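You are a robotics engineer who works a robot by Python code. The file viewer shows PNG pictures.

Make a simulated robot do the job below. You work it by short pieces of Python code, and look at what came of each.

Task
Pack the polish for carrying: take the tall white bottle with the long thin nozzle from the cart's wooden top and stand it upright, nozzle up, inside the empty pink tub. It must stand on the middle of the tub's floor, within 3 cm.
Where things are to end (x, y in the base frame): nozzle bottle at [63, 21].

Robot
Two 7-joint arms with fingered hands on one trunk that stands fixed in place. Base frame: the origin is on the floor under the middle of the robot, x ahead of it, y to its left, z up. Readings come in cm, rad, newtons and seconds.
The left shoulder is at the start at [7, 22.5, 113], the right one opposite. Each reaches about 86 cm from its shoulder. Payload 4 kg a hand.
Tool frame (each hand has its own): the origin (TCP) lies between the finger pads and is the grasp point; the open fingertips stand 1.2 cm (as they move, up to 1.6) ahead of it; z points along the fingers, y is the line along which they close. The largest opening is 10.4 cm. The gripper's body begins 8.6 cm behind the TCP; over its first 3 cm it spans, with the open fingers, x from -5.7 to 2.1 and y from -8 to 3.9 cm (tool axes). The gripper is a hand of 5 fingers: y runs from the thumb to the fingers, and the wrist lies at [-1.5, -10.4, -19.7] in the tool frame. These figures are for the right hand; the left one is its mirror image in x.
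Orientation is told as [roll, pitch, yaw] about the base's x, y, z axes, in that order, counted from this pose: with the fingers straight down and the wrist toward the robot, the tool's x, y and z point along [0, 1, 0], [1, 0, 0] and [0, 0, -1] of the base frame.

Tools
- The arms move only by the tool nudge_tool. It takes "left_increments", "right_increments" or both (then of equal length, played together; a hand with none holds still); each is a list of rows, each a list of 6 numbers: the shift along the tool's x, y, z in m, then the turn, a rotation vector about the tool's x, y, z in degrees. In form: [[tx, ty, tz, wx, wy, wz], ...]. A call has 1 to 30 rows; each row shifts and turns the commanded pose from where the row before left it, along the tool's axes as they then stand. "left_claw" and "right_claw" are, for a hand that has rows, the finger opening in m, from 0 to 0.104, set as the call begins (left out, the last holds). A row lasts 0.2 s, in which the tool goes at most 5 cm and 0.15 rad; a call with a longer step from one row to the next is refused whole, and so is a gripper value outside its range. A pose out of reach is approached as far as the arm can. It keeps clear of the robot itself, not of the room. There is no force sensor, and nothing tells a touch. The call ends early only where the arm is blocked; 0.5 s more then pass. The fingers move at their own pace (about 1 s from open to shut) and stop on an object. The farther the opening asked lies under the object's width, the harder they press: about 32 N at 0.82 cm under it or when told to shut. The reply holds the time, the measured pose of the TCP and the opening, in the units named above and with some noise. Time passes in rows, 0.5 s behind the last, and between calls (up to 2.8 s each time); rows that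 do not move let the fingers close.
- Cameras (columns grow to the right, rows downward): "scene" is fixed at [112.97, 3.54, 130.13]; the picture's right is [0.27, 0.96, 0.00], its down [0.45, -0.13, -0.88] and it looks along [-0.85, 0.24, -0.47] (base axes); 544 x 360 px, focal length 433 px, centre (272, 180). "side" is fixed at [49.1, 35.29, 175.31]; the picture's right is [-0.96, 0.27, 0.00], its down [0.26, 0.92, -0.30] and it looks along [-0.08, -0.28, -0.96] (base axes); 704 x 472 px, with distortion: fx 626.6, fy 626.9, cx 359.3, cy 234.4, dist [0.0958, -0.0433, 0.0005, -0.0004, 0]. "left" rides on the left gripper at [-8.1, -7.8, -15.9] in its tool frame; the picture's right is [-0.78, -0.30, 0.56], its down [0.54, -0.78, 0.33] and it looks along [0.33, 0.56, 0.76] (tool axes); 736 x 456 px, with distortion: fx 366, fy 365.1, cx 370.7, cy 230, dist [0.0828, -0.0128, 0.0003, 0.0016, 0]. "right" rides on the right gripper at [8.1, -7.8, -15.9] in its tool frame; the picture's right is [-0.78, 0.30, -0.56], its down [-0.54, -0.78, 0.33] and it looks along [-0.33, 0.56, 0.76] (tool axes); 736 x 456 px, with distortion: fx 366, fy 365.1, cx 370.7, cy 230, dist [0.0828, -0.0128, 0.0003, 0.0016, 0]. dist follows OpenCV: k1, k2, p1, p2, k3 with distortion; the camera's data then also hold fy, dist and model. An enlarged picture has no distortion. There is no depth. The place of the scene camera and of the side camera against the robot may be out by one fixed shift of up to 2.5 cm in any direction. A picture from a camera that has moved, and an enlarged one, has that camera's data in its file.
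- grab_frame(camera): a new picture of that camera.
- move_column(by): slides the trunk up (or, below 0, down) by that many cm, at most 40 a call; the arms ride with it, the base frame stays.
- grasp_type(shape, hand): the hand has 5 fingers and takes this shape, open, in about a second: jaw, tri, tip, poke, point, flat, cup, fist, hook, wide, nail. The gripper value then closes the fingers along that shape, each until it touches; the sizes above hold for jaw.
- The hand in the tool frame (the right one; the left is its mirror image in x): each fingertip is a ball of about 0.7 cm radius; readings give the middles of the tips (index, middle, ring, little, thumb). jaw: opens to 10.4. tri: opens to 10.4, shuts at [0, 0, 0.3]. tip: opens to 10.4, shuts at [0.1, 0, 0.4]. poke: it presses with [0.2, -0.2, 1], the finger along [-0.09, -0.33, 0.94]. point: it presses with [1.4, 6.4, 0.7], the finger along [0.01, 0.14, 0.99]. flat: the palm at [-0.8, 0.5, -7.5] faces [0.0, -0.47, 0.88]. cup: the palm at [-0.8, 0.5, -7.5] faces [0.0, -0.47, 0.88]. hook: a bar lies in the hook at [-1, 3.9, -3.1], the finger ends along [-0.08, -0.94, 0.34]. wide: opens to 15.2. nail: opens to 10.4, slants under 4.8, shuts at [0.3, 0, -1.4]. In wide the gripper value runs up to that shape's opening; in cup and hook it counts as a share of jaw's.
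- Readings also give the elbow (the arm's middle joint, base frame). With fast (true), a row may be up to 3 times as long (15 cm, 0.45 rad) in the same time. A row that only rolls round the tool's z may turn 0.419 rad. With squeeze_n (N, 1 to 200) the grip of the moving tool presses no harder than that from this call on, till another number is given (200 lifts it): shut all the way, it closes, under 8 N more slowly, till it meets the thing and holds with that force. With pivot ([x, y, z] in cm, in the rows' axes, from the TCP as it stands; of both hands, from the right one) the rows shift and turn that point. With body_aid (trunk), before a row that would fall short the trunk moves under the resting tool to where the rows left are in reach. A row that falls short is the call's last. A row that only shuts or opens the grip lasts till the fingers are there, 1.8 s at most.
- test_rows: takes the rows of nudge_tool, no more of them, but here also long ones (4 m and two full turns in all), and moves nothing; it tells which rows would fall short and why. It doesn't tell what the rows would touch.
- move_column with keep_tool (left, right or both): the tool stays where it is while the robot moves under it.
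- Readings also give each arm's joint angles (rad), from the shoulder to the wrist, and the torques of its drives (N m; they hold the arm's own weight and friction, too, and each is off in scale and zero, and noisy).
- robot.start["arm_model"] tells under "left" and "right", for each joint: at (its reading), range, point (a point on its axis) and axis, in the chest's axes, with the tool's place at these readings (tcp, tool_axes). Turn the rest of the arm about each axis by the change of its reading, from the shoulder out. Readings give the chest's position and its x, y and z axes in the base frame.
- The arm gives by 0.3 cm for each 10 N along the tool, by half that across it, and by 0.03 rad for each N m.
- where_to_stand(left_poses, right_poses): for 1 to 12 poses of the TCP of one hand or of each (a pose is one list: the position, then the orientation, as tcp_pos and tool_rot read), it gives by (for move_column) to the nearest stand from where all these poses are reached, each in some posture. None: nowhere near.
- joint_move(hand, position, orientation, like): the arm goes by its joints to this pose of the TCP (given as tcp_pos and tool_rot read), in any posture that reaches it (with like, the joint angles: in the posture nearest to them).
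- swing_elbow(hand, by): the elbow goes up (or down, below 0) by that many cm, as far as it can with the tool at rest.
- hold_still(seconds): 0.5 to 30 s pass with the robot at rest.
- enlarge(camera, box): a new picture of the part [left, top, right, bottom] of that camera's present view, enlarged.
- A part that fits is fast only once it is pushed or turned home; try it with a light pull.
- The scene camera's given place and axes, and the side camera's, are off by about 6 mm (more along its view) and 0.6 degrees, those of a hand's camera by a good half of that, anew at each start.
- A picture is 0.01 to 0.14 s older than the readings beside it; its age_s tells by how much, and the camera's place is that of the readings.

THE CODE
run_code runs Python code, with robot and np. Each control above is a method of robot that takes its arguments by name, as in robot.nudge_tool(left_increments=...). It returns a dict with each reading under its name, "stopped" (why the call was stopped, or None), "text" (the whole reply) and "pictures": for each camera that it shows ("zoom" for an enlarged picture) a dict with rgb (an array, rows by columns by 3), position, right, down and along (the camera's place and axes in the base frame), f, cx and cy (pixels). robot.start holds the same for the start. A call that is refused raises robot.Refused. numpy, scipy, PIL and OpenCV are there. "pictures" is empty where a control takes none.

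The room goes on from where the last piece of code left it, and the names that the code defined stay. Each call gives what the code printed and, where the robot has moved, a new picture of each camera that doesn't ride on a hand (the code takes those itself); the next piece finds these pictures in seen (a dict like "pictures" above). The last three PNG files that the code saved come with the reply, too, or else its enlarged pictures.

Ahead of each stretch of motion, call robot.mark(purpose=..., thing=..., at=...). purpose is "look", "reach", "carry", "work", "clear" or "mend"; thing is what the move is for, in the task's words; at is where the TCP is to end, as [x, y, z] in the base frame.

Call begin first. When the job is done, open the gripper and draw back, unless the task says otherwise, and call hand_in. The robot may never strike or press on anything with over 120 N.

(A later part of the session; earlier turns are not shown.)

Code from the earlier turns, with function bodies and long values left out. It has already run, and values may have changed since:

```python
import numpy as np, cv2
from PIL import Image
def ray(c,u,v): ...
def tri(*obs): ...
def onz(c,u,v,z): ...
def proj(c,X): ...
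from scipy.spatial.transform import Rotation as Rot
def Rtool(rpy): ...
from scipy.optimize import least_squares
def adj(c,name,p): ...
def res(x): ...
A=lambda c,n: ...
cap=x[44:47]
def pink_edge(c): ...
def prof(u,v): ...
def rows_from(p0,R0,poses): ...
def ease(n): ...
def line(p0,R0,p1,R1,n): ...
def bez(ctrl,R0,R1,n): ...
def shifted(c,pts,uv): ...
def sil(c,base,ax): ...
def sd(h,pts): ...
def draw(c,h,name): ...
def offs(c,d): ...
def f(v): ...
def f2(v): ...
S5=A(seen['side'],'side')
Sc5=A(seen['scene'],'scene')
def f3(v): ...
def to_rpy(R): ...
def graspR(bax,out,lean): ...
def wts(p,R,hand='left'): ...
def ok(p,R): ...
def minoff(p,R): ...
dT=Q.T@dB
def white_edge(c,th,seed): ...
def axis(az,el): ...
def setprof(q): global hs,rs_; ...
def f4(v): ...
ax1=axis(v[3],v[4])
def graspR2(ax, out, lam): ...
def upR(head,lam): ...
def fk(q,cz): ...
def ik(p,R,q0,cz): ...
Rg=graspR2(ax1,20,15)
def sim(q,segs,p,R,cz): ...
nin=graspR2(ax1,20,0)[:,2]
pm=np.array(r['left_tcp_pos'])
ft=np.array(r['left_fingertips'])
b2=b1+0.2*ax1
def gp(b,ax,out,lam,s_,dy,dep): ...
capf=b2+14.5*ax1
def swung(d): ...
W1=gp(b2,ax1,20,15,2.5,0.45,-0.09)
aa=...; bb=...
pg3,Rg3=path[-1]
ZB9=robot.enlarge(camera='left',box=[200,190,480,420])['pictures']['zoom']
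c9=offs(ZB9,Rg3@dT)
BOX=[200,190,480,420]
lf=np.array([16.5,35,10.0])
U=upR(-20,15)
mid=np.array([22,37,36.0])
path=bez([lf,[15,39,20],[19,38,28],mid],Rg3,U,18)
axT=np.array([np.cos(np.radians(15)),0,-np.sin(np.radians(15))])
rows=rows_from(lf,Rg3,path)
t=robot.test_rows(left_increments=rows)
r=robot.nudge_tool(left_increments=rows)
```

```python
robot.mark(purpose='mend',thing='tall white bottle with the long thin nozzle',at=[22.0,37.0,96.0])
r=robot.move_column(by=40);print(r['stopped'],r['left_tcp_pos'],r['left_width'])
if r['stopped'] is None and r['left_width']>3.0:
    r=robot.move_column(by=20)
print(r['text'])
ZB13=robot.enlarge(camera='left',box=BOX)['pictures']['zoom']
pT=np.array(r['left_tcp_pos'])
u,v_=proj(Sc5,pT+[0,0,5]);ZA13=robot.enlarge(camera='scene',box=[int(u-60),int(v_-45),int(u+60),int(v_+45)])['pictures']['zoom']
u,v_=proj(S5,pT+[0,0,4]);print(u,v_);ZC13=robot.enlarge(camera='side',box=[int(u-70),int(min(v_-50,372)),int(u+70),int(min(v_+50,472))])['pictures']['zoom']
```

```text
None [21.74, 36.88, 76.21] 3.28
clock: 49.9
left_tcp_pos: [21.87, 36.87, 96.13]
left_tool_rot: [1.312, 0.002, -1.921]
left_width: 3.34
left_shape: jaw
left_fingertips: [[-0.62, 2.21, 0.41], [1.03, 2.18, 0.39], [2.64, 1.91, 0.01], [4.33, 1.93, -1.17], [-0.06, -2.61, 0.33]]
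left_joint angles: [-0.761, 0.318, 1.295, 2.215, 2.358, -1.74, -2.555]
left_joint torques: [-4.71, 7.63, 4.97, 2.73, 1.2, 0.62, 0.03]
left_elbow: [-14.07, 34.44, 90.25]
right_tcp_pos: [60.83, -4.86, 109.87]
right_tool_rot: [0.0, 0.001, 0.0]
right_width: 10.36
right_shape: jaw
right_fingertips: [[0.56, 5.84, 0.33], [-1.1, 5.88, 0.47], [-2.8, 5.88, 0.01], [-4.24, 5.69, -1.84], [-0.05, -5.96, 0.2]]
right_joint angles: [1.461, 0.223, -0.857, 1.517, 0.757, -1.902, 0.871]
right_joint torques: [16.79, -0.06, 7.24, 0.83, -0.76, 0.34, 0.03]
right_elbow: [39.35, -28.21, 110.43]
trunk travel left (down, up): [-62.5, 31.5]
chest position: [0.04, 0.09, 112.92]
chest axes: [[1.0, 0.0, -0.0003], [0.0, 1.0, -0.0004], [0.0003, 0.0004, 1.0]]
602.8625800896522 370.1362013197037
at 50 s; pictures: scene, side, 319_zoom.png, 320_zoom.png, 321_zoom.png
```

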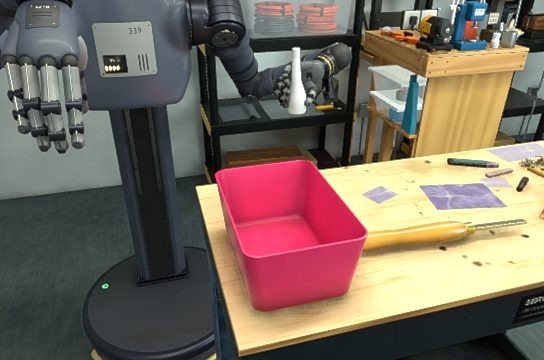

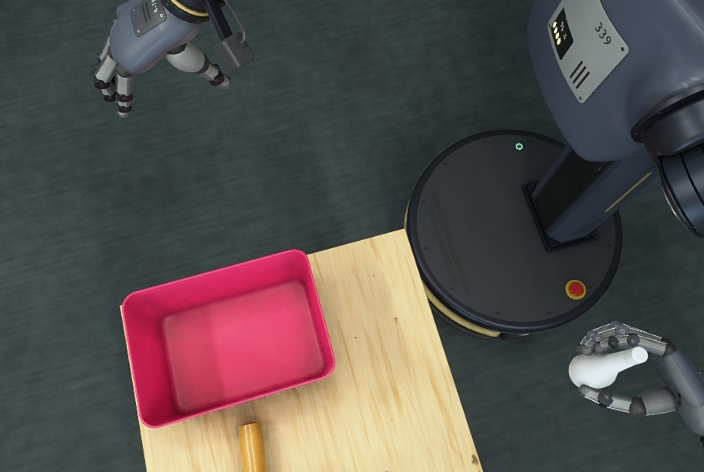

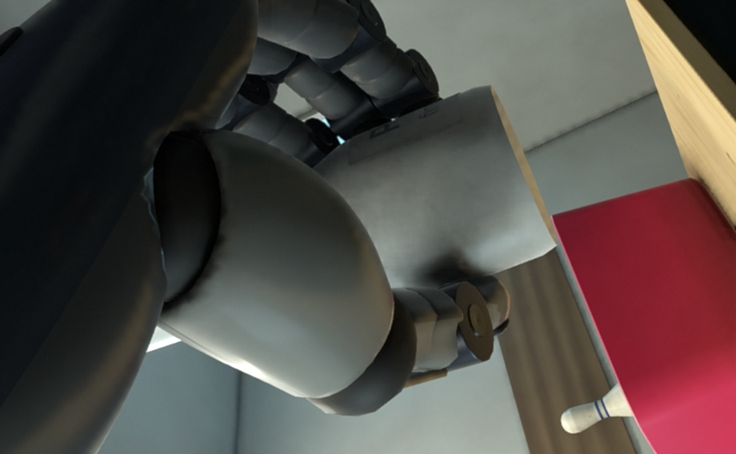

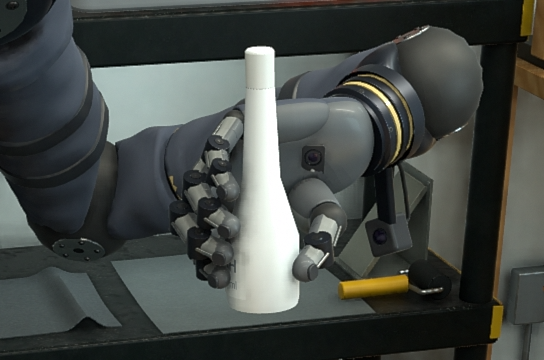

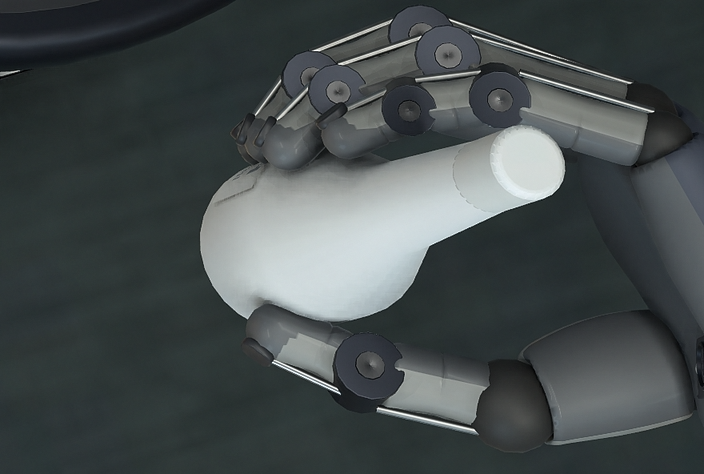

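```python
RT=Rtool(r['left_tool_rot'])
cA13=A(ZA13,'scene');cC13=A(ZC13,'side');cB13=offs(ZB13,RT@dT)
pA=[(245,52),(275,52),(260,46),(246,90),(276,90),(243,140),(278,140),(280,176),(298,232),(299,295),(229,295),(264,314),(240,309),(288,309)]
pB=[(490,85),(450,96),(350,138),(325,160),(556,243),(545,255),(505,270),(522,160),(146,352),(178,341)]
pC=[(565,160),(528,123),(556,189),(510,205),(430,246),(410,290),(345,321),(200,243),(212,195),(215,288),(450,147),(395,160)]
def f5(v):
    ax=np.array([v[3],v[4],1]);b=v[:3]
    return np.r_[sd(sil(cA13,b+v[5:8],ax),pA)/cA13['f']*103/0.08,sd(sil(cB13,b,ax),pB)/cB13['f']*19/0.06,sd(sil(cC13,b+v[8:11],ax),pC)/cC13['f']*80/0.06,v[5:11]/0.5]
st_=np.array([.02,.02,.02,.002,.002]+[.02]*6)
s5=least_squares(f5,np.r_[pT+[-0.8,0.3,-2.5],0,0,np.zeros(6)],x_scale=st_,jac=lambda v:np.array([(f5(v+d)-f5(v-d))/(2*np.linalg.norm(d)) for d in np.diag(st_)]).T)
v=s5.x;print(v,np.degrees(v[3:5]),s5.cost)
axw=np.array([v[3],v[4],1]);axw/=np.linalg.norm(axw)
bT=RT.T@(v[:3]-pT);aT=RT.T@axw;print('in tool',bT,aT,'bottom rel',v[:3]-pT)
draw(cA13,sil(cA13,v[:3]+v[5:8],axw),'a.png');draw(cB13,sil(cB13,v[:3],axw),'b.png');draw(cC13,sil(cC13,v[:3]+v[8:11],axw),'c.png')
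```

```text
[21.74 37.39 93.67 -0.05 -0.03 -0.2  -0.78  0.26 -0.15 -0.76  0.2 ] [-2.96 -1.62] 16.973707887679193
in tool [-2.45 -0.44  0.34] [ 0.96  0.04 -0.29] bottom rel [-0.13  0.52 -2.46]
at 50 s; pictures: a.png, b.png, c.png
```

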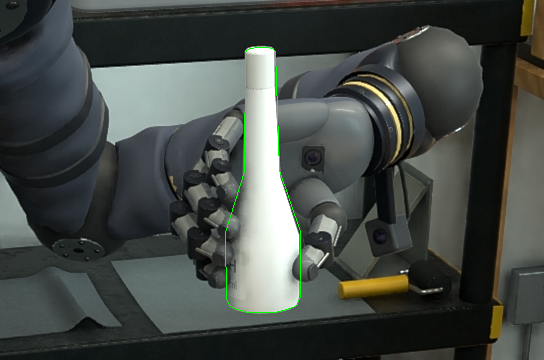

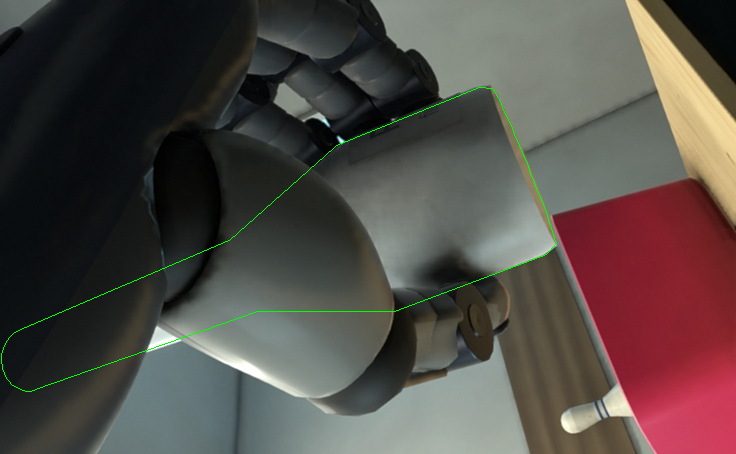

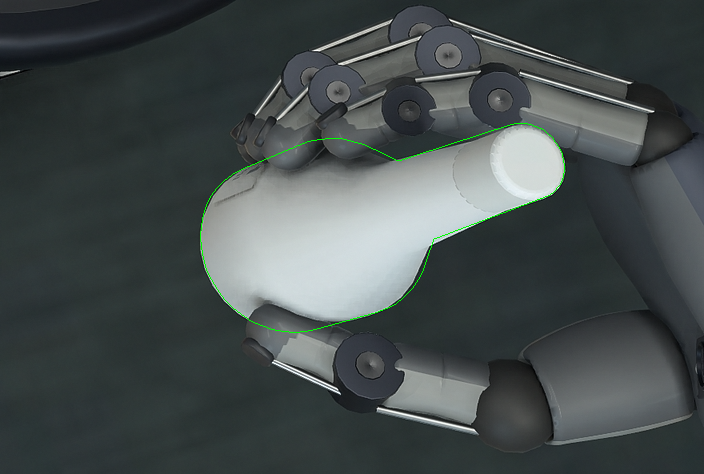

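```python
def align(a,b):
    c=np.cross(a,b);return Rot.from_rotvec(c/np.linalg.norm(c)*np.arccos(np.clip(a@b,-1,1))).as_matrix()
U2=align(axw,np.array([0,0,1.]))@RT
spot=np.array([44.3,28,85.25])
sd_=spot-U2@bT
path=bez([pT,[38,30.5,96],sd_+[0,0,7],sd_+[0,0,0.7]],RT,U2,12)+[(sd_+[0,0,0.3],U2),(sd_,U2)]
for p,R in path[-6:]:print(p,'cam',p+R@[-8.1,-7.8,-15.9],'index z',(p+R@[-0.62,2.2,0.4])[2],'thenar z',(p+R@[-2.4,-5,-6])[2])
rows=rows_from(pT,RT,path)
t=robot.test_rows(left_increments=rows);print(t['text']);assert 'every row is in reach' in t['text']
robot.mark(purpose='mend',thing='tall white bottle with the long thin nozzle',at=[float(a) for a in sd_])
r=robot.nudge_tool(left_increments=rows)
print(sd_,r['text'])
ZB14=robot.enlarge(camera='left',box=BOX)['pictures']['zoom']
u,v_=proj(Sc5,spot+[0,0,8]);ZA14=robot.enlarge(camera='scene',box=[int(u-70),int(v_-55),int(u+70),int(v_+55)])['pictures']['zoom']
u,v_=proj(S5,spot+[0,0,6]);ZC14=robot.enlarge(camera='side',box=[int(u-70),int(v_-50),int(u+70),int(v_+50)])['pictures']['zoom']
```

```text
[43.16 28.16 92.39] cam [29.29 41.4  88.93] index z 91.76342476783536 thenar z 91.64350106332029
[44.27 27.68 90.46] cam [30.39 40.9  87.02] index z 89.8342940188509 thenar z 89.70937123172388
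[44.54 27.56 88.96] cam [30.65 40.78 85.55] index z 88.3442216161911 thenar z 88.21599117672392
[44.56 27.55 88.41] cam [30.67 40.77 85.  ] index z 87.79394632721562 thenar z 87.66451982464287
[44.56 27.55 88.01] cam [30.67 40.77 84.6 ] index z 87.39394632721562 thenar z 87.26451982464286
[44.56 27.55 87.71] cam [30.67 40.77 84.3 ] index z 87.09394632721562 thenar z 86.96451982464286
every row is in reach
left fingertips at the last pose, as now bent (base frame): [[43.9, 25.2, 87.1], [44.4, 25.2, 88.7], [44.7, 25.5, 90.4], [44.0, 25.9, 92.3], [45.6, 29.8, 87.5]]
[44.56 27.55 87.71] clock: 53.0
left_tcp_pos: [44.52, 27.53, 87.71]
left_tool_rot: [1.269, -0.04, -1.919]
left_width: 3.4
left_shape: jaw
left_fingertips: [[-0.62, 2.21, 0.41], [1.03, 2.18, 0.39], [2.64, 1.75, 0.03], [4.33, 1.93, -1.17], [-0.06, -2.61, 0.33]]
left_joint angles: [-0.279, 0.567, 0.408, 2.037, 1.852, -1.199, -2.47]
left_joint torques: [4.02, 8.88, 4.3, 4.15, 1.0, 0.57, 0.01]
left_elbow: [1.28, 40.88, 85.91]
right_tcp_pos: [60.92, -4.88, 110.02]
right_tool_rot: [0.0, -0.001, 0.0]
right_width: 10.36
right_shape: jaw
right_fingertips: [[0.56, 5.84, 0.33], [-1.1, 5.88, 0.47], [-2.8, 5.88, 0.01], [-4.24, 5.69, -1.84], [-0.05, -5.96, 0.2]]
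right_joint angles: [1.461, 0.223, -0.857, 1.517, 0.757, -1.902, 0.871]
right_joint torques: [16.47, -0.11, 7.02, 1.23, -0.79, 0.38, 0.04]
right_elbow: [39.31, -28.27, 110.66]
left joints allow a turn about the tool's z of: [1.92, -3.491]
trunk travel left (down, up): [-62.5, 31.5]
chest position: [0.06, -0.03, 112.9]
chest axes: [[1.0, 0.0, -0.0002], [0.0, 1.0, -0.0001], [0.0002, 0.0001, 1.0]]
at 53 s; pictures: scene, side, 325_zoom.png, 326_zoom.png, 327_zoom.png
```

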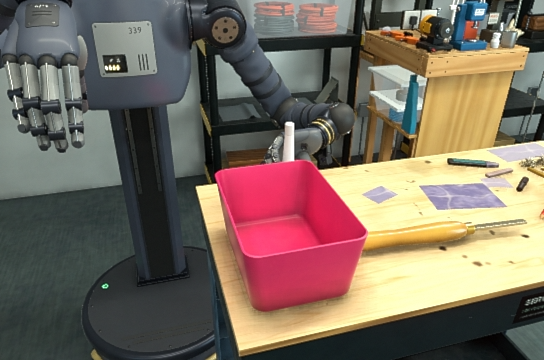

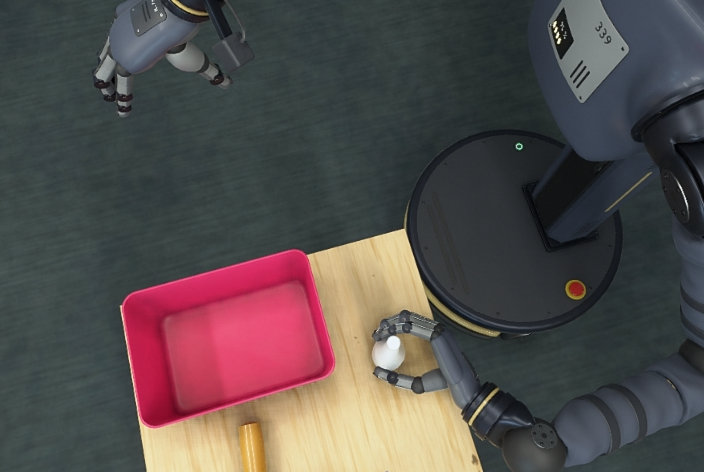

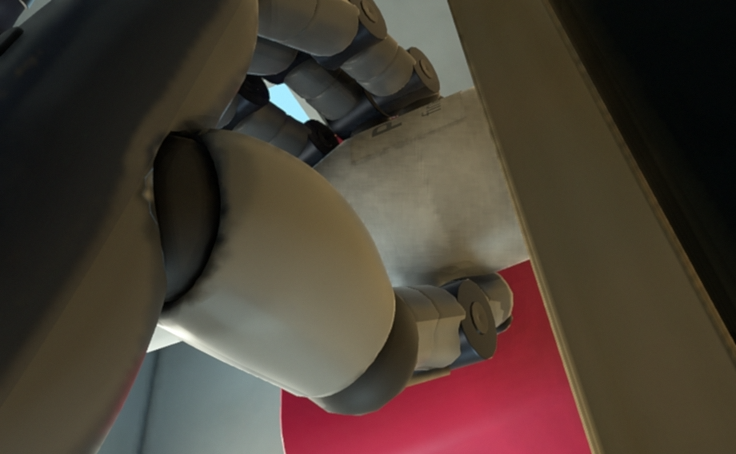

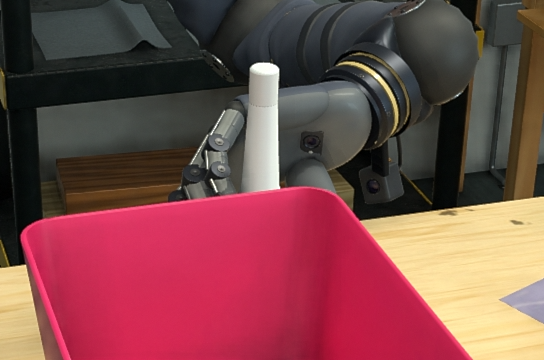

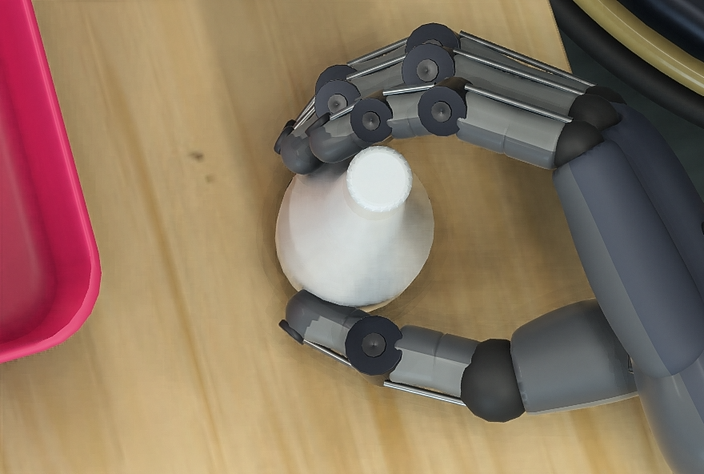

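```python
cA14=A(ZA14,'scene');cC14=A(ZC14,'side')
cp,e=tri((cA14,264.5,68),(cC14,379,178.5));print('cap',cp,e,'start',cap)
print('base centre',onz(cC14,354,236,87.3),'width',np.linalg.norm(onz(cC14,275,235,88)-onz(cC14,434,228,88)))
qn=np.array(r['left_joint angles'])
G=upR(-20,20);G2=upR(-35,20)
sim(qn,[([44.3,28,98],G,113),([45,28,111.5],G,113),([63,21,111.5],G2,113),([63,21,98.5],G2,113),([58,25,108],G2,113)],sd_,U2,113)
print(robot.test_rows(left_increments=rows_from(sd_,U2,[([44.3,28,98],G),([45,28,111.5],G),([63,21,111.5],G2),([63,21,98.5],G2),([58,25,108],G2)]))['text'])
```

```text
cap [ 43.92  27.52 100.12] [0.04, 0.04] start [41.97 14.09 99.88]
base centre [43.99 27.49 87.3 ] width 4.5286863437425176
[44.3 28.  98. ] 113 q [-0.17  0.75  0.51  2.19  1.87 -1.22 -2.11] elbow [ 4.71 45.71 89.59] wrist [ 30.94  43.98 106.16] err 0.0
[ 45.   28.  111.5] 113 q [ 0.14  1.05  0.49  2.17  2.02 -1.2  -1.78] elbow [10.97 51.53 97.73] wrist [ 31.64  43.98 119.66] err 0.0
[ 63.   21.  111.5] 113 q [ 1.    0.69 -0.3   1.44  1.91 -1.41 -2.12] elbow [ 29.77  43.08 100.77] wrist [ 54.23  39.89 119.66] err 0.0
[63.  21.  98.5] 113 q [ 0.72  0.67 -0.27  1.44  1.89 -1.33 -2.36] elbow [25.72 42.55 94.59] wrist [ 54.23  39.89 106.66] err 0.0
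[ 58  25 108] 113 q [ 0.77  0.82 -0.16  1.6   2.   -1.41 -2.16] elbow [24.15 46.41 97.99] wrist [ 49.23  43.89 116.16] err 0.0
every row is in reach
left fingertips at the last pose, as now bent (base frame): [[56.8, 23.0, 107.3], [57.3, 22.7, 108.9], [57.7, 23.0, 110.5], [57.2, 23.2, 112.4], [59.7, 26.9, 107.9]]
at 53 s; pictures: scene, side
```

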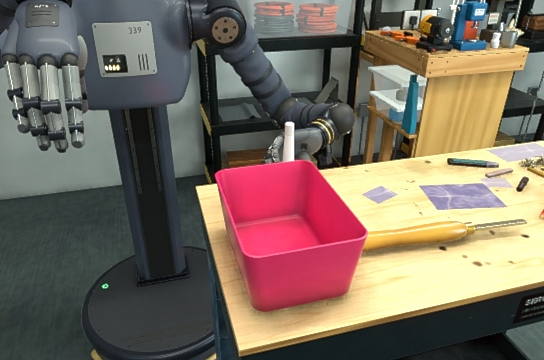

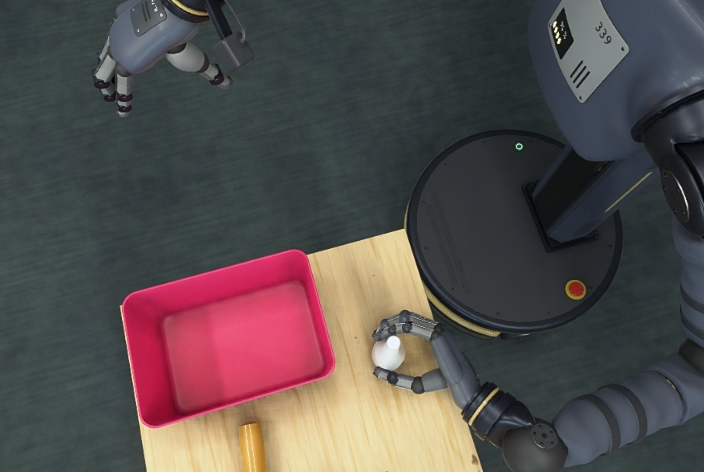

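```python
sd2=sd_-[0,0,0.22]
r=robot.nudge_tool(left_increments=rows_from(sd_,U2,[(sd2,U2)]));print(r['left_tcp_pos'],r['stopped'])
r=robot.nudge_tool(left_increments=[[0,0,0,0,0,0]],left_claw=0.062);print(r['left_width'],r['left_fingertips'])
assert r['left_width']>5.5
hd=np.array([np.cos(np.radians(-20)),np.sin(np.radians(-20)),0])
gn=np.array([44.2,27.95,98.0])-0.3*hd+0.15*G[:,1]
path=bez([sd2,[gn[0],gn[1],92],gn],U2,G,7)
robot.mark(purpose='reach',thing='tall white bottle with the long thin nozzle',at=[float(a) for a in gn])
r=robot.nudge_tool(left_increments=rows_from(sd2,U2,path))
print(gn,r['text'])
ZB15=robot.enlarge(camera='left',box=[280,200,560,420])['pictures']['zoom']
u,v_=proj(Sc5,gn);ZA15=robot.enlarge(camera='scene',box=[int(u-45),int(v_-30),int(u+45),int(v_+30)])['pictures']['zoom']
u,v_=proj(S5,gn);ZC15=robot.enlarge(camera='side',box=[int(u-60),int(v_-45),int(u+60),int(v_+45)])['pictures']['zoom']
```

```text
[44.49, 27.65, 87.52] None
6.06 [[-0.63, 3.82, 0.4], [1.1, 3.86, 0.39], [2.7, 3.9, 0.05], [4.34, 4.08, -1.21], [-0.01, -3.84, 0.28]]
[43.87 27.91 98.  ] clock: 56.8
left_tcp_pos: [43.8, 27.92, 98.09]
left_tool_rot: [1.223, -0.006, -1.917]
left_width: 6.07
left_shape: jaw
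left_fingertips: [[-0.63, 3.82, 0.4], [1.1, 3.86, 0.39], [2.7, 3.9, 0.05], [4.24, 4.06, -1.21], [-0.01, -3.84, 0.28]]
left_joint angles: [-0.194, 0.757, 0.522, 2.208, 1.881, -1.206, -2.105]
left_joint torques: [5.01, 9.94, 4.7, 2.06, 0.76, 0.94, -0.01]
left_elbow: [4.15, 45.65, 89.34]
right_tcp_pos: [60.91, -4.88, 110.02]
right_tool_rot: [0.0, -0.001, 0.0]
right_width: 10.36
right_shape: jaw
right_fingertips: [[0.56, 5.84, 0.33], [-1.1, 5.88, 0.47], [-2.8, 5.88, 0.01], [-4.24, 5.69, -1.84], [-0.05, -5.96, 0.2]]
right_joint angles: [1.461, 0.223, -0.857, 1.517, 0.757, -1.902, 0.871]
right_joint torques: [16.62, 0.02, 7.18, 1.24, -0.77, 0.39, 0.09]
right_elbow: [39.31, -28.27, 110.66]
left joints allow a turn about the tool's z of: [1.571, -1.745]
trunk travel left (down, up): [-62.5, 31.5]
chest position: [0.05, -0.03, 112.9]
chest axes: [[1.0, 0.0, -0.0002], [0.0, 1.0, -0.0001], [0.0002, 0.0001, 1.0]]
at 57 s; pictures: scene, side, 334_zoom.png, 335_zoom.png, 336_zoom.png
```

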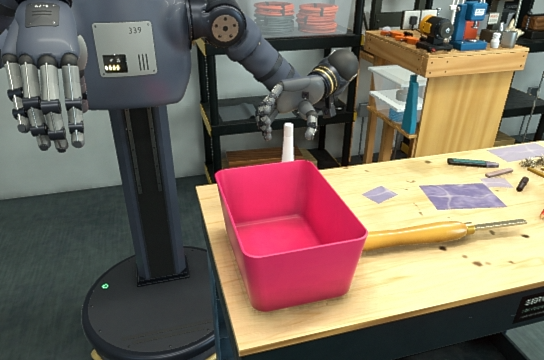

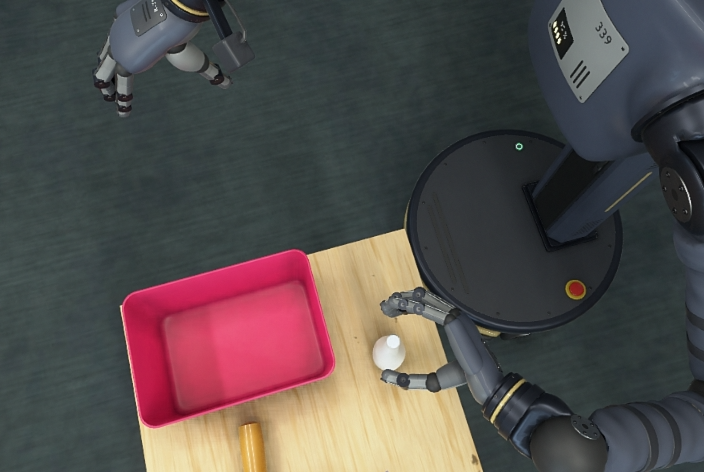

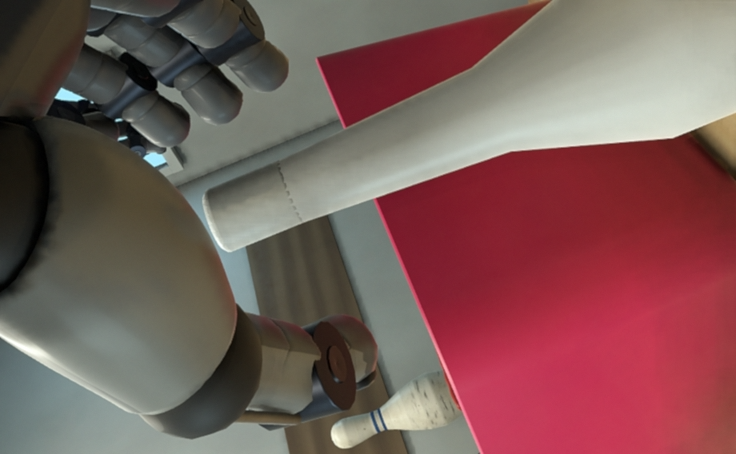

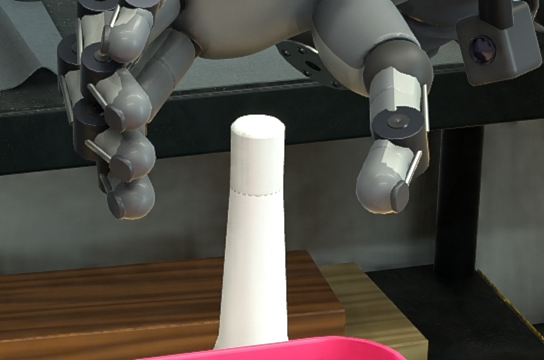

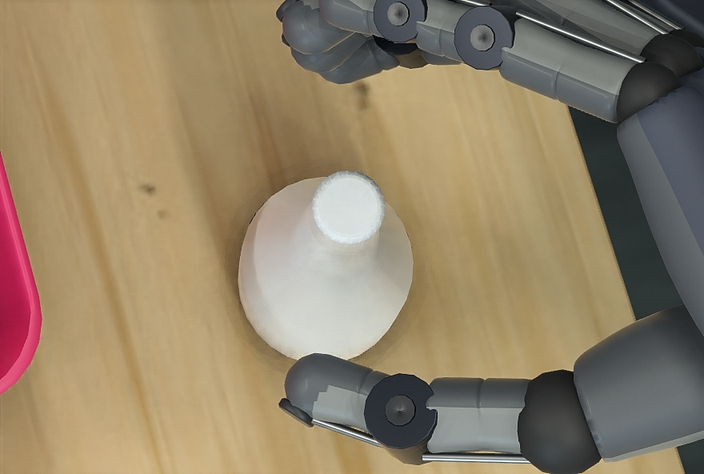

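```python
pN=np.array(r['left_tcp_pos']);RN=Rtool(r['left_tool_rot'])
cA15=A(ZA15,'scene');cC15=A(ZC15,'side');cB15=offs(ZB15,RN@dT)
th,e1=tri((cA15,382,187),(cC15,317,385));ix,e2=tri((cA15,131,196),(cC15,345,52));md,e3=tri((cA15,132,157),(cC15,322,42));cp,e4=tri((cA15,258,125),(cC15,348,207))
print(e1,e2,e3,e4,'cap',cp)
F=np.c_[hd,G[:,1],[0,0,1]]
tp_=pN+np.array(r['left_fingertips'])@RN.T
for n,X,Y in(('thumb',th,tp_[4]),('index',ix,tp_[0]),('middle',md,tp_[1])):
    print(n,'seen minus cap (ahead, y, up)',(X-cp)@F,' reading minus seen',(Y-X)@F)
im=ZB15['rgb'].copy()
for X in tp_:
    u,v_=proj(cB15,X);cv2.circle(im,(int(u),int(v_)),3,(255,0,0),-1)
off=np.mean([tp_[4]-th,tp_[0]-ix,tp_[1]-md],axis=0);print(off)
cB15['rgb']=im;draw(cB15,sil(cB15,cp+off-[0,0,14.55],np.array([0,1e-4,1.])),'a.png')
print('neck rel TCP',(cp+off-pN)@F)
```

```text
[0.01, 0.01] [0.02, 0.02] [0.03, 0.03] [0.05, 0.05] cap [43.91 27.33 99.92]
thumb seen minus cap (ahead, y, up) [ 0.38 -3.8  -1.72]  reading minus seen [-0.44 -0.56 -0.24]
index seen minus cap (ahead, y, up) [ 0.18  3.87 -2.38]  reading minus seen [-0.31 -0.57 -0.16]
middle seen minus cap (ahead, y, up) [ 0.77  3.79 -0.85]  reading minus seen [-0.33 -0.46 -0.06]
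[-0.16  0.62 -0.15]
neck rel TCP [-0.05 -0.01  1.68]
at 57 s; pictures: a.png
```

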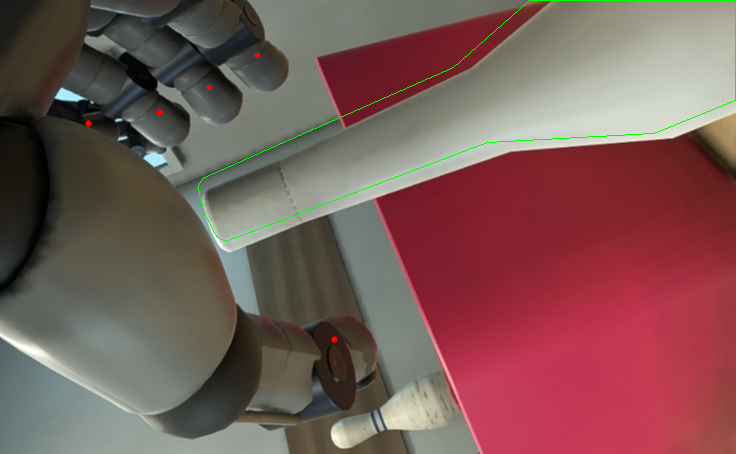

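```python
gn2=gn-0.35*hd+[0,0,-0.05]
r=robot.nudge_tool(left_increments=rows_from(gn,G,[(gn2,G)])+[[0,0,0,0,0,0]]*7,left_claw=0.0,squeeze_n=7)
print(r['clock'],r['left_tcp_pos'],r['left_width'],r['left_fingertips'])
BOXN=[280,200,560,420]
def shots(p):
    B=robot.enlarge(camera='left',box=BOXN)['pictures']['zoom']
    u,v_=proj(Sc5,p+[0,0,-3]);A_=robot.enlarge(camera='scene',box=[int(u-75),int(v_-50),int(u+75),int(v_+50)])['pictures']['zoom']
    u,v_=proj(S5,p);C=robot.enlarge(camera='side',box=[int(u-60),int(v_-45),int(u+60),int(v_+45)])['pictures']['zoom']
    return A_,B,C
ZA16,ZB16,ZC16=shots(gn2)
```

```text
58.9 [43.48, 27.97, 98.0] 0.75 [[-0.59, 1.02, 0.49], [1.13, 0.91, 0.54], [2.71, 0.57, 0.01], [4.28, 1.47, -1.25], [0.06, -1.91, 0.42]]
at 59 s; pictures: scene, side, 339_zoom.png, 340_zoom.png, 341_zoom.png
```

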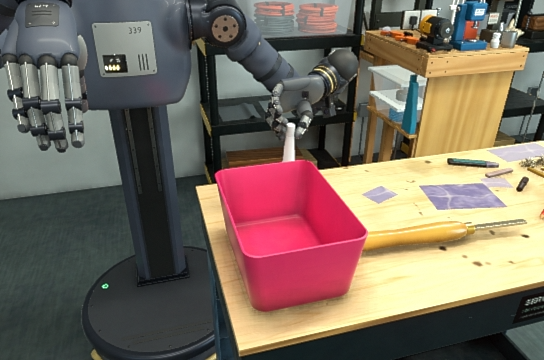

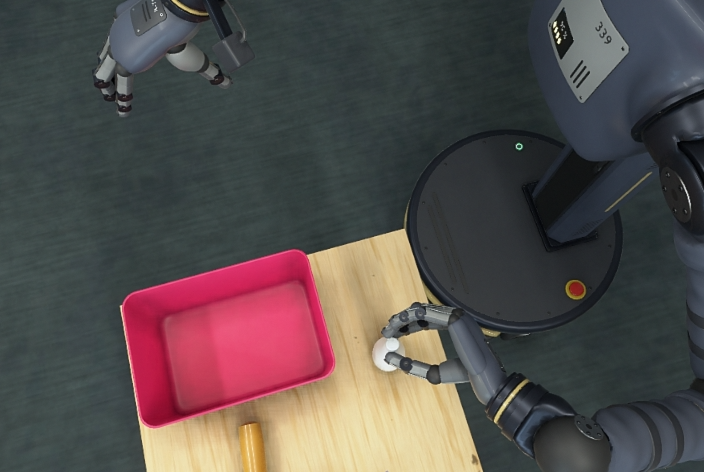

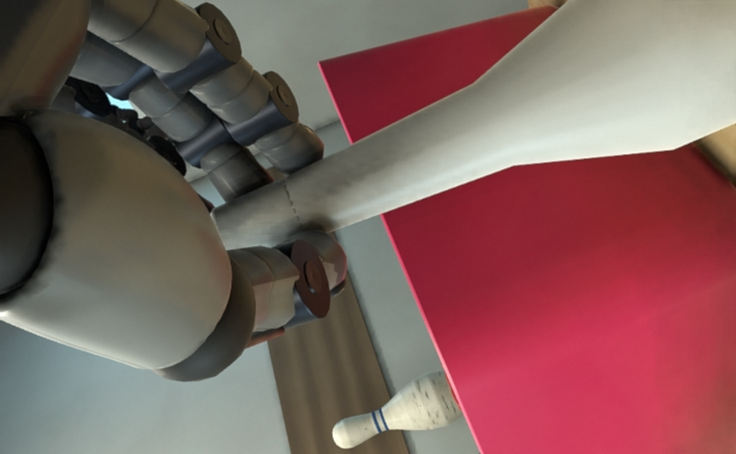

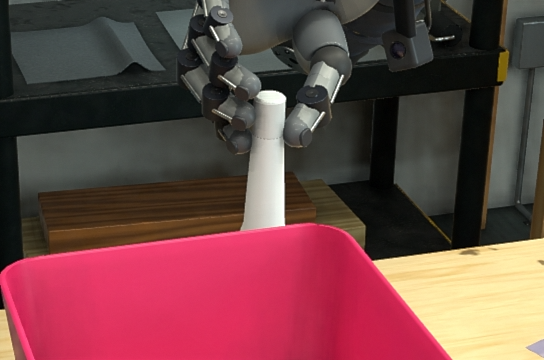

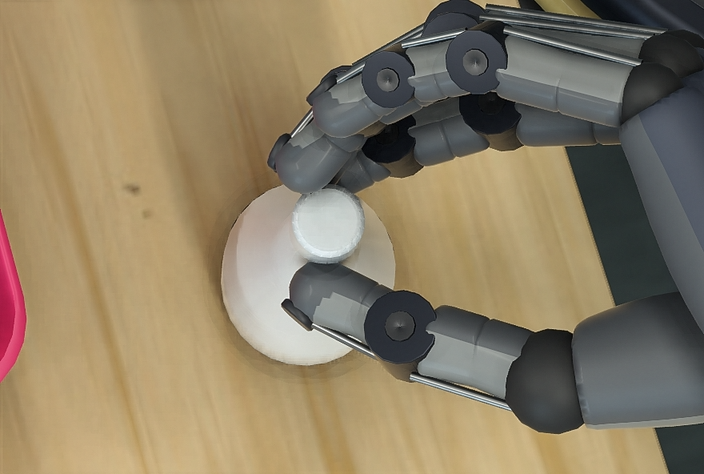

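```python
l1=gn2+[0,0,1.5]
robot.mark(purpose='carry',thing='tall white bottle with the long thin nozzle',at=[62.6,21.0,98.3])
r=robot.nudge_tool(left_increments=rows_from(gn2,G,line(gn2,G,l1,G,4)))
print(r['clock'],r['left_tcp_pos'],r['left_width'],r['left_fingertips'])
ZA17,ZB17,ZC17=shots(gn2)
r=robot.hold_still(seconds=1.5)
print(r['clock'],r['left_tcp_pos'],r['left_width'],r['left_fingertips'])
ZA18,ZB18,ZC18=shots(gn2)
Image.fromarray(np.vstack([np.hstack([ZB17['rgb'],ZB18['rgb']]),np.hstack([cv2.resize(Z['rgb'],(736,496)) for Z in (ZC17,ZC18)])])).save('a.png')
Image.fromarray(np.hstack([ZA17['rgb'],ZA18['rgb']])).save('b.png')
```

```text
60.2 [43.42, 28.04, 99.45] 0.74 [[-0.59, 1.02, 0.49], [1.11, 0.81, 0.42], [2.73, 0.26, 0.01], [4.28, 0.42, -1.23], [0.06, -1.69, 0.34]]
61.7 [43.43, 28.04, 99.44] 0.74 [[-0.59, 1.02, 0.49], [1.11, 0.81, 0.42], [2.73, 0.26, 0.01], [4.28, 0.42, -1.23], [0.06, -1.69, 0.34]]
at 62 s; pictures: scene, side, a.png, b.png
```

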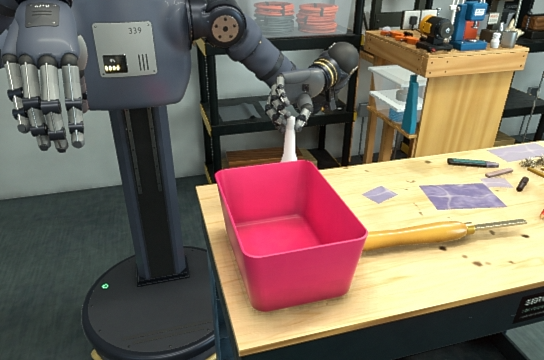

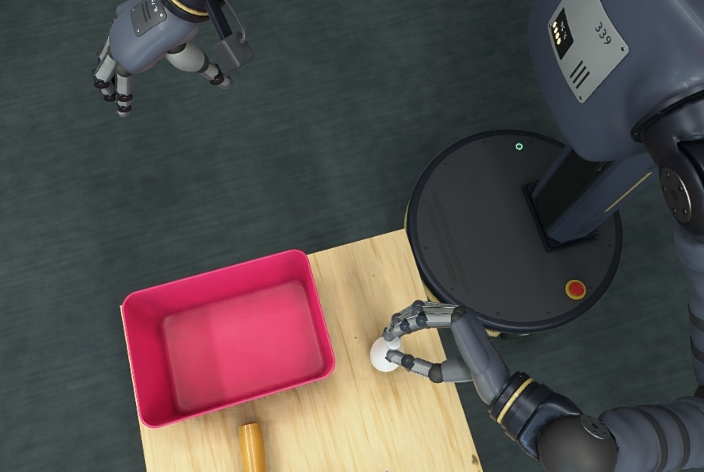

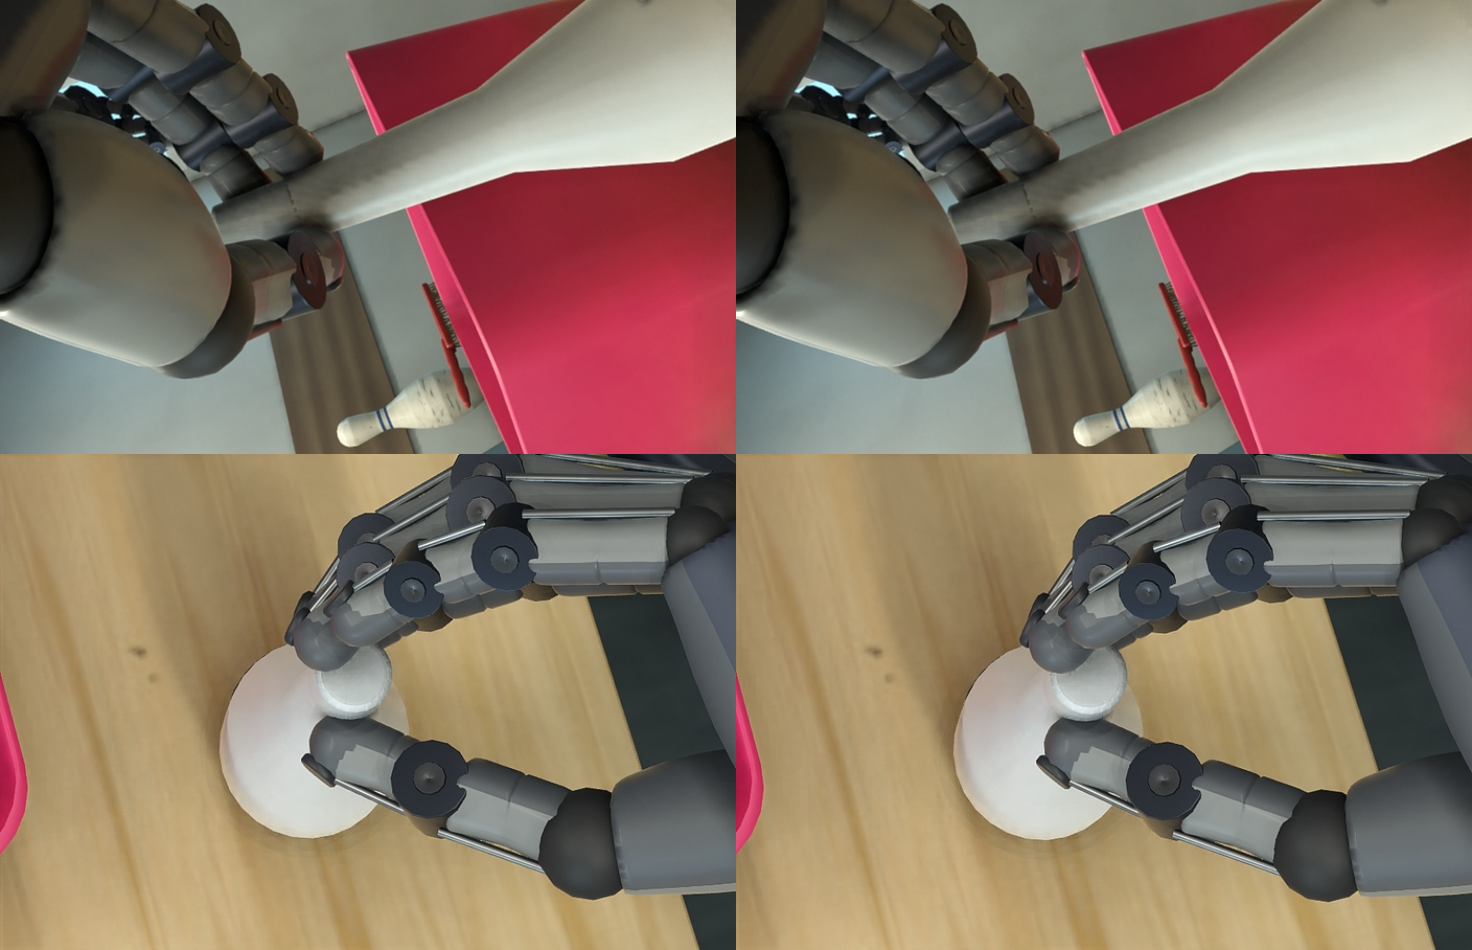

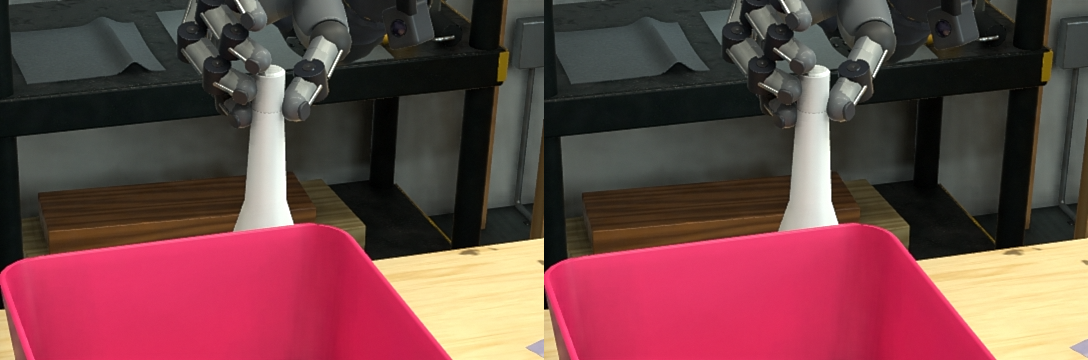

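```python
G2=upR(-32,20)
hov=np.array([62.65,21.15,100.8])
path=bez([l1,l1+[0,0,12],l1+[1,-0.4,17],[53,24.5,114],hov+[0,0,16],hov+[0,0,10],hov],G,G2,22)
for p,R in path:print(p,'bottom',round(p[2]-12.7,1),'cam',p+R@[-8.1,-7.8,-15.9])
assert all(p[2]-12.7>98 for p,_ in path if 47.5<p[0]<55.5)
rows=rows_from(l1,G,path)
t=robot.test_rows(left_increments=rows);print(t['text']);assert 'every row is in reach' in t['text']
r=robot.nudge_tool(left_increments=rows)
print(r['text'])
ZA19,ZB19,ZC19=shots(hov)
```

```text
[43.54 28.03 99.7 ] bottom 87.0 cam [29.58 41.44 97.52]
[ 43.54  28.03 100.4 ] bottom 87.7 cam [29.63 41.49 98.23]
[ 43.55  28.02 101.52] bottom 88.8 cam [29.72 41.56 99.34]
[ 43.6   28.01 103.  ] bottom 90.3 cam [ 29.87  41.65 100.83]
[ 43.71  27.96 104.8 ] bottom 92.1 cam [ 30.11  41.73 102.63]
[ 43.99  27.86 106.86] bottom 94.2 cam [ 30.53  41.77 104.69]
[ 44.57  27.64 109.09] bottom 96.4 cam [ 31.29  41.71 106.91]
[ 45.74  27.21 111.23] bottom 98.5 cam [ 32.64  41.45 109.06]
[ 47.64  26.51 112.9 ] bottom 100.2 cam [ 34.73  40.93 110.72]
[ 50.03  25.65 113.86] bottom 101.2 cam [ 37.32  40.24 111.69]
[ 52.61  24.72 114.24] bottom 101.5 cam [ 40.11  39.49 112.07]
[ 55.21  23.78 114.13] bottom 101.4 cam [ 42.92  38.73 111.96]
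[ 57.71  22.89 113.52] bottom 100.8 cam [ 45.63  38.02 111.34]
[ 59.87  22.13 112.26] bottom 99.6 cam [ 48.    37.41 110.08]
[ 61.38  21.6  110.36] bottom 97.7 cam [ 49.7   37.03 108.18]
[ 62.15  21.32 108.2 ] bottom 95.5 cam [ 50.66  36.9  106.03]
[ 62.48  21.21 106.15] bottom 93.5 cam [ 51.16  36.9  103.98]
[ 62.61  21.17 104.35] bottom 91.7 cam [ 51.43  36.96 102.18]
[ 62.64  21.15 102.87] bottom 90.2 cam [ 51.59  37.04 100.69]
[ 62.65  21.15 101.75] bottom 89.0 cam [51.68 37.1  99.58]
[ 62.65  21.15 101.05] bottom 88.3 cam [51.74 37.14 98.87]
[ 62.65  21.15 100.8 ] bottom 88.1 cam [51.76 37.15 98.63]
every row is in reach
left fingertips at the last pose, as now bent (base frame): [[62.3, 20.1, 100.0], [62.7, 19.9, 101.6], [63.3, 20.4, 103.3], [62.7, 20.6, 105.2], [63.7, 22.4, 100.6]]
clock: 66.3
left_tcp_pos: [62.58, 21.12, 100.62]
left_tool_rot: [1.22, -0.001, -2.124]
left_width: 0.74
left_shape: jaw
left_fingertips: [[-0.65, 1.01, 0.37], [1.11, 0.81, 0.42], [2.73, 0.26, 0.01], [4.28, 0.42, -1.23], [0.06, -1.69, 0.34]]
left_joint angles: [0.75, 0.778, -0.374, 1.531, 1.96, -1.189, -2.288]
left_joint torques: [14.89, 7.64, 7.21, 3.13, 0.91, 0.88, -0.02]
left_elbow: [24.51, 45.17, 96.62]
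right_tcp_pos: [60.91, -4.86, 110.02]
right_tool_rot: [0.0, -0.001, 0.0]
right_width: 10.36
right_shape: jaw
right_fingertips: [[0.56, 5.84, 0.33], [-1.1, 5.88, 0.47], [-2.8, 5.88, 0.01], [-4.24, 5.69, -1.84], [-0.05, -5.96, 0.2]]
right_joint angles: [1.461, 0.223, -0.857, 1.517, 0.757, -1.902, 0.871]
right_joint torques: [16.58, 0.1, 6.98, 1.43, -0.85, 0.41, 0.06]
right_elbow: [39.48, -28.23, 110.81]
left joints allow a turn about the tool's z of: [3.665, -2.618]
trunk travel left (down, up): [-62.5, 31.5]
chest position: [0.06, -0.03, 112.92]
chest axes: [[1.0, 0.0, -0.0002], [0.0, 1.0, -0.0002], [0.0002, 0.0002, 1.0]]
at 66 s; pictures: scene, side, 354_zoom.png, 355_zoom.png, 356_zoom.png
```

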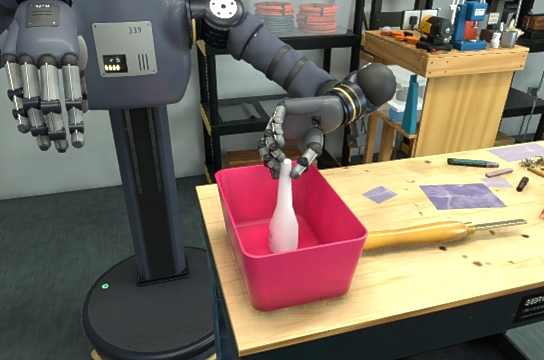

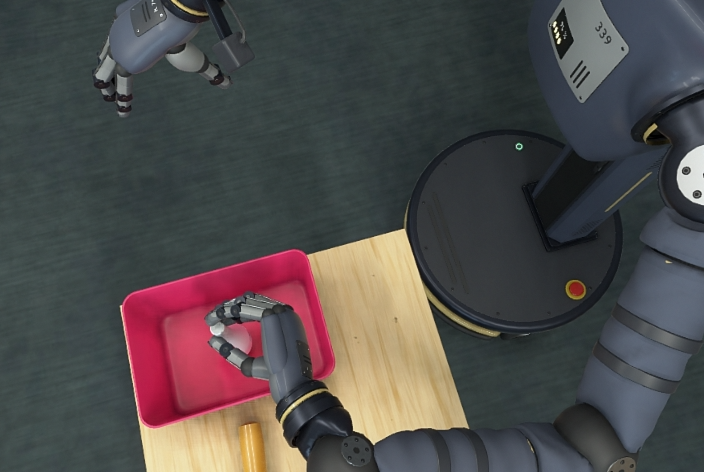

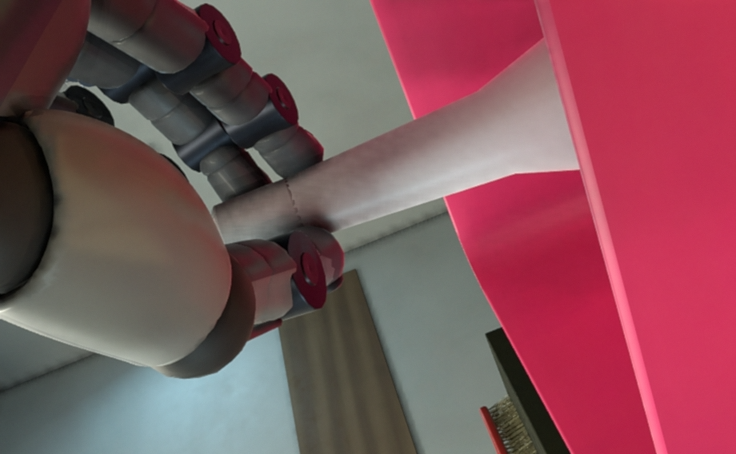

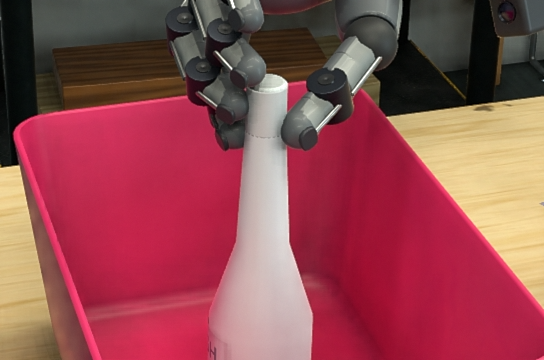

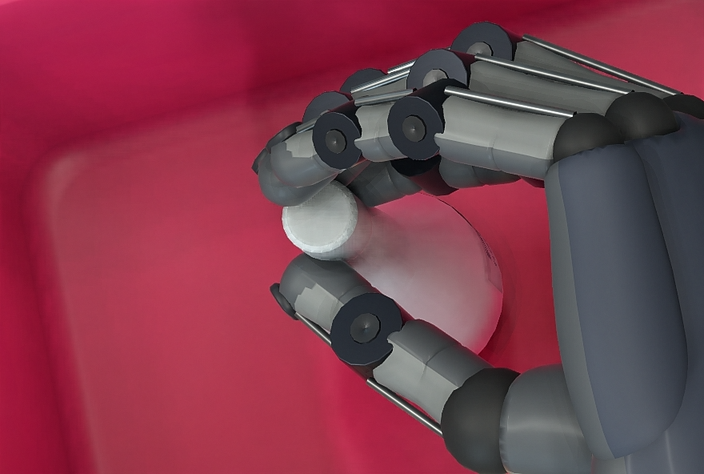

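```python
pH=np.array(r['left_tcp_pos']);RH=Rtool(r['left_tool_rot'])
cA19=A(ZA19,'scene');cC19=A(ZC19,'side')
cp,e=tri((cA19,269,84),(cC19,320,218));print('cap',cp,e)
pA=[(288,84),(287,105),(248,100),(242,180),(288,180),(236,245),(290,245),(209,315),(313,315),(209,350),(313,350)]
pC=[(282,218),(320,259),(430,194),(470,222),(503,290),(495,325),(483,350)]
def f6(v):
    ax=np.array([v[0],v[1],1]);ax/=np.linalg.norm(ax);b=cp+v[2:5]-14.55*ax
    return np.r_[sd(sil(cA19,b,ax),pA)/cA19['f']*65/0.08,sd(sil(cC19,b,ax),pC)/cC19['f']*85/0.08,v[2:5]/0.08]
st_=np.array([.002,.002,.02,.02,.02])
s6=least_squares(f6,np.zeros(5),x_scale=st_,jac=lambda v:np.array([(f6(v+d)-f6(v-d))/(2*np.linalg.norm(d)) for d in np.diag(st_)]).T)
v=s6.x;axh=np.array([v[0],v[1],1]);axh/=np.linalg.norm(axh);bh_=cp+v[2:5]-14.55*axh
print('lean',np.degrees(v[:2]),'bottom',bh_,s6.cost,'TCP',pH)
draw(cA19,sil(cA19,bh_,axh),'a.png');draw(cC19,sil(cC19,bh_,axh),'b.png')
# rim wall thickness as a guide to the floor's
ZW=robot.enlarge(camera='scene',box=[235,225,305,275])['pictures']['zoom'];Image.fromarray(ZW['rgb']).save('c.png');print(ZW['f'])
```

```text
cap [ 63.01  20.77 102.41] [0.03, 0.03]
lean [-1.88  1.02] bottom [63.47 20.47 87.85] 8.124632350230897 TCP [ 62.58  21.12 100.62]
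3118.1
at 66 s; pictures: a.png, b.png, c.png
```

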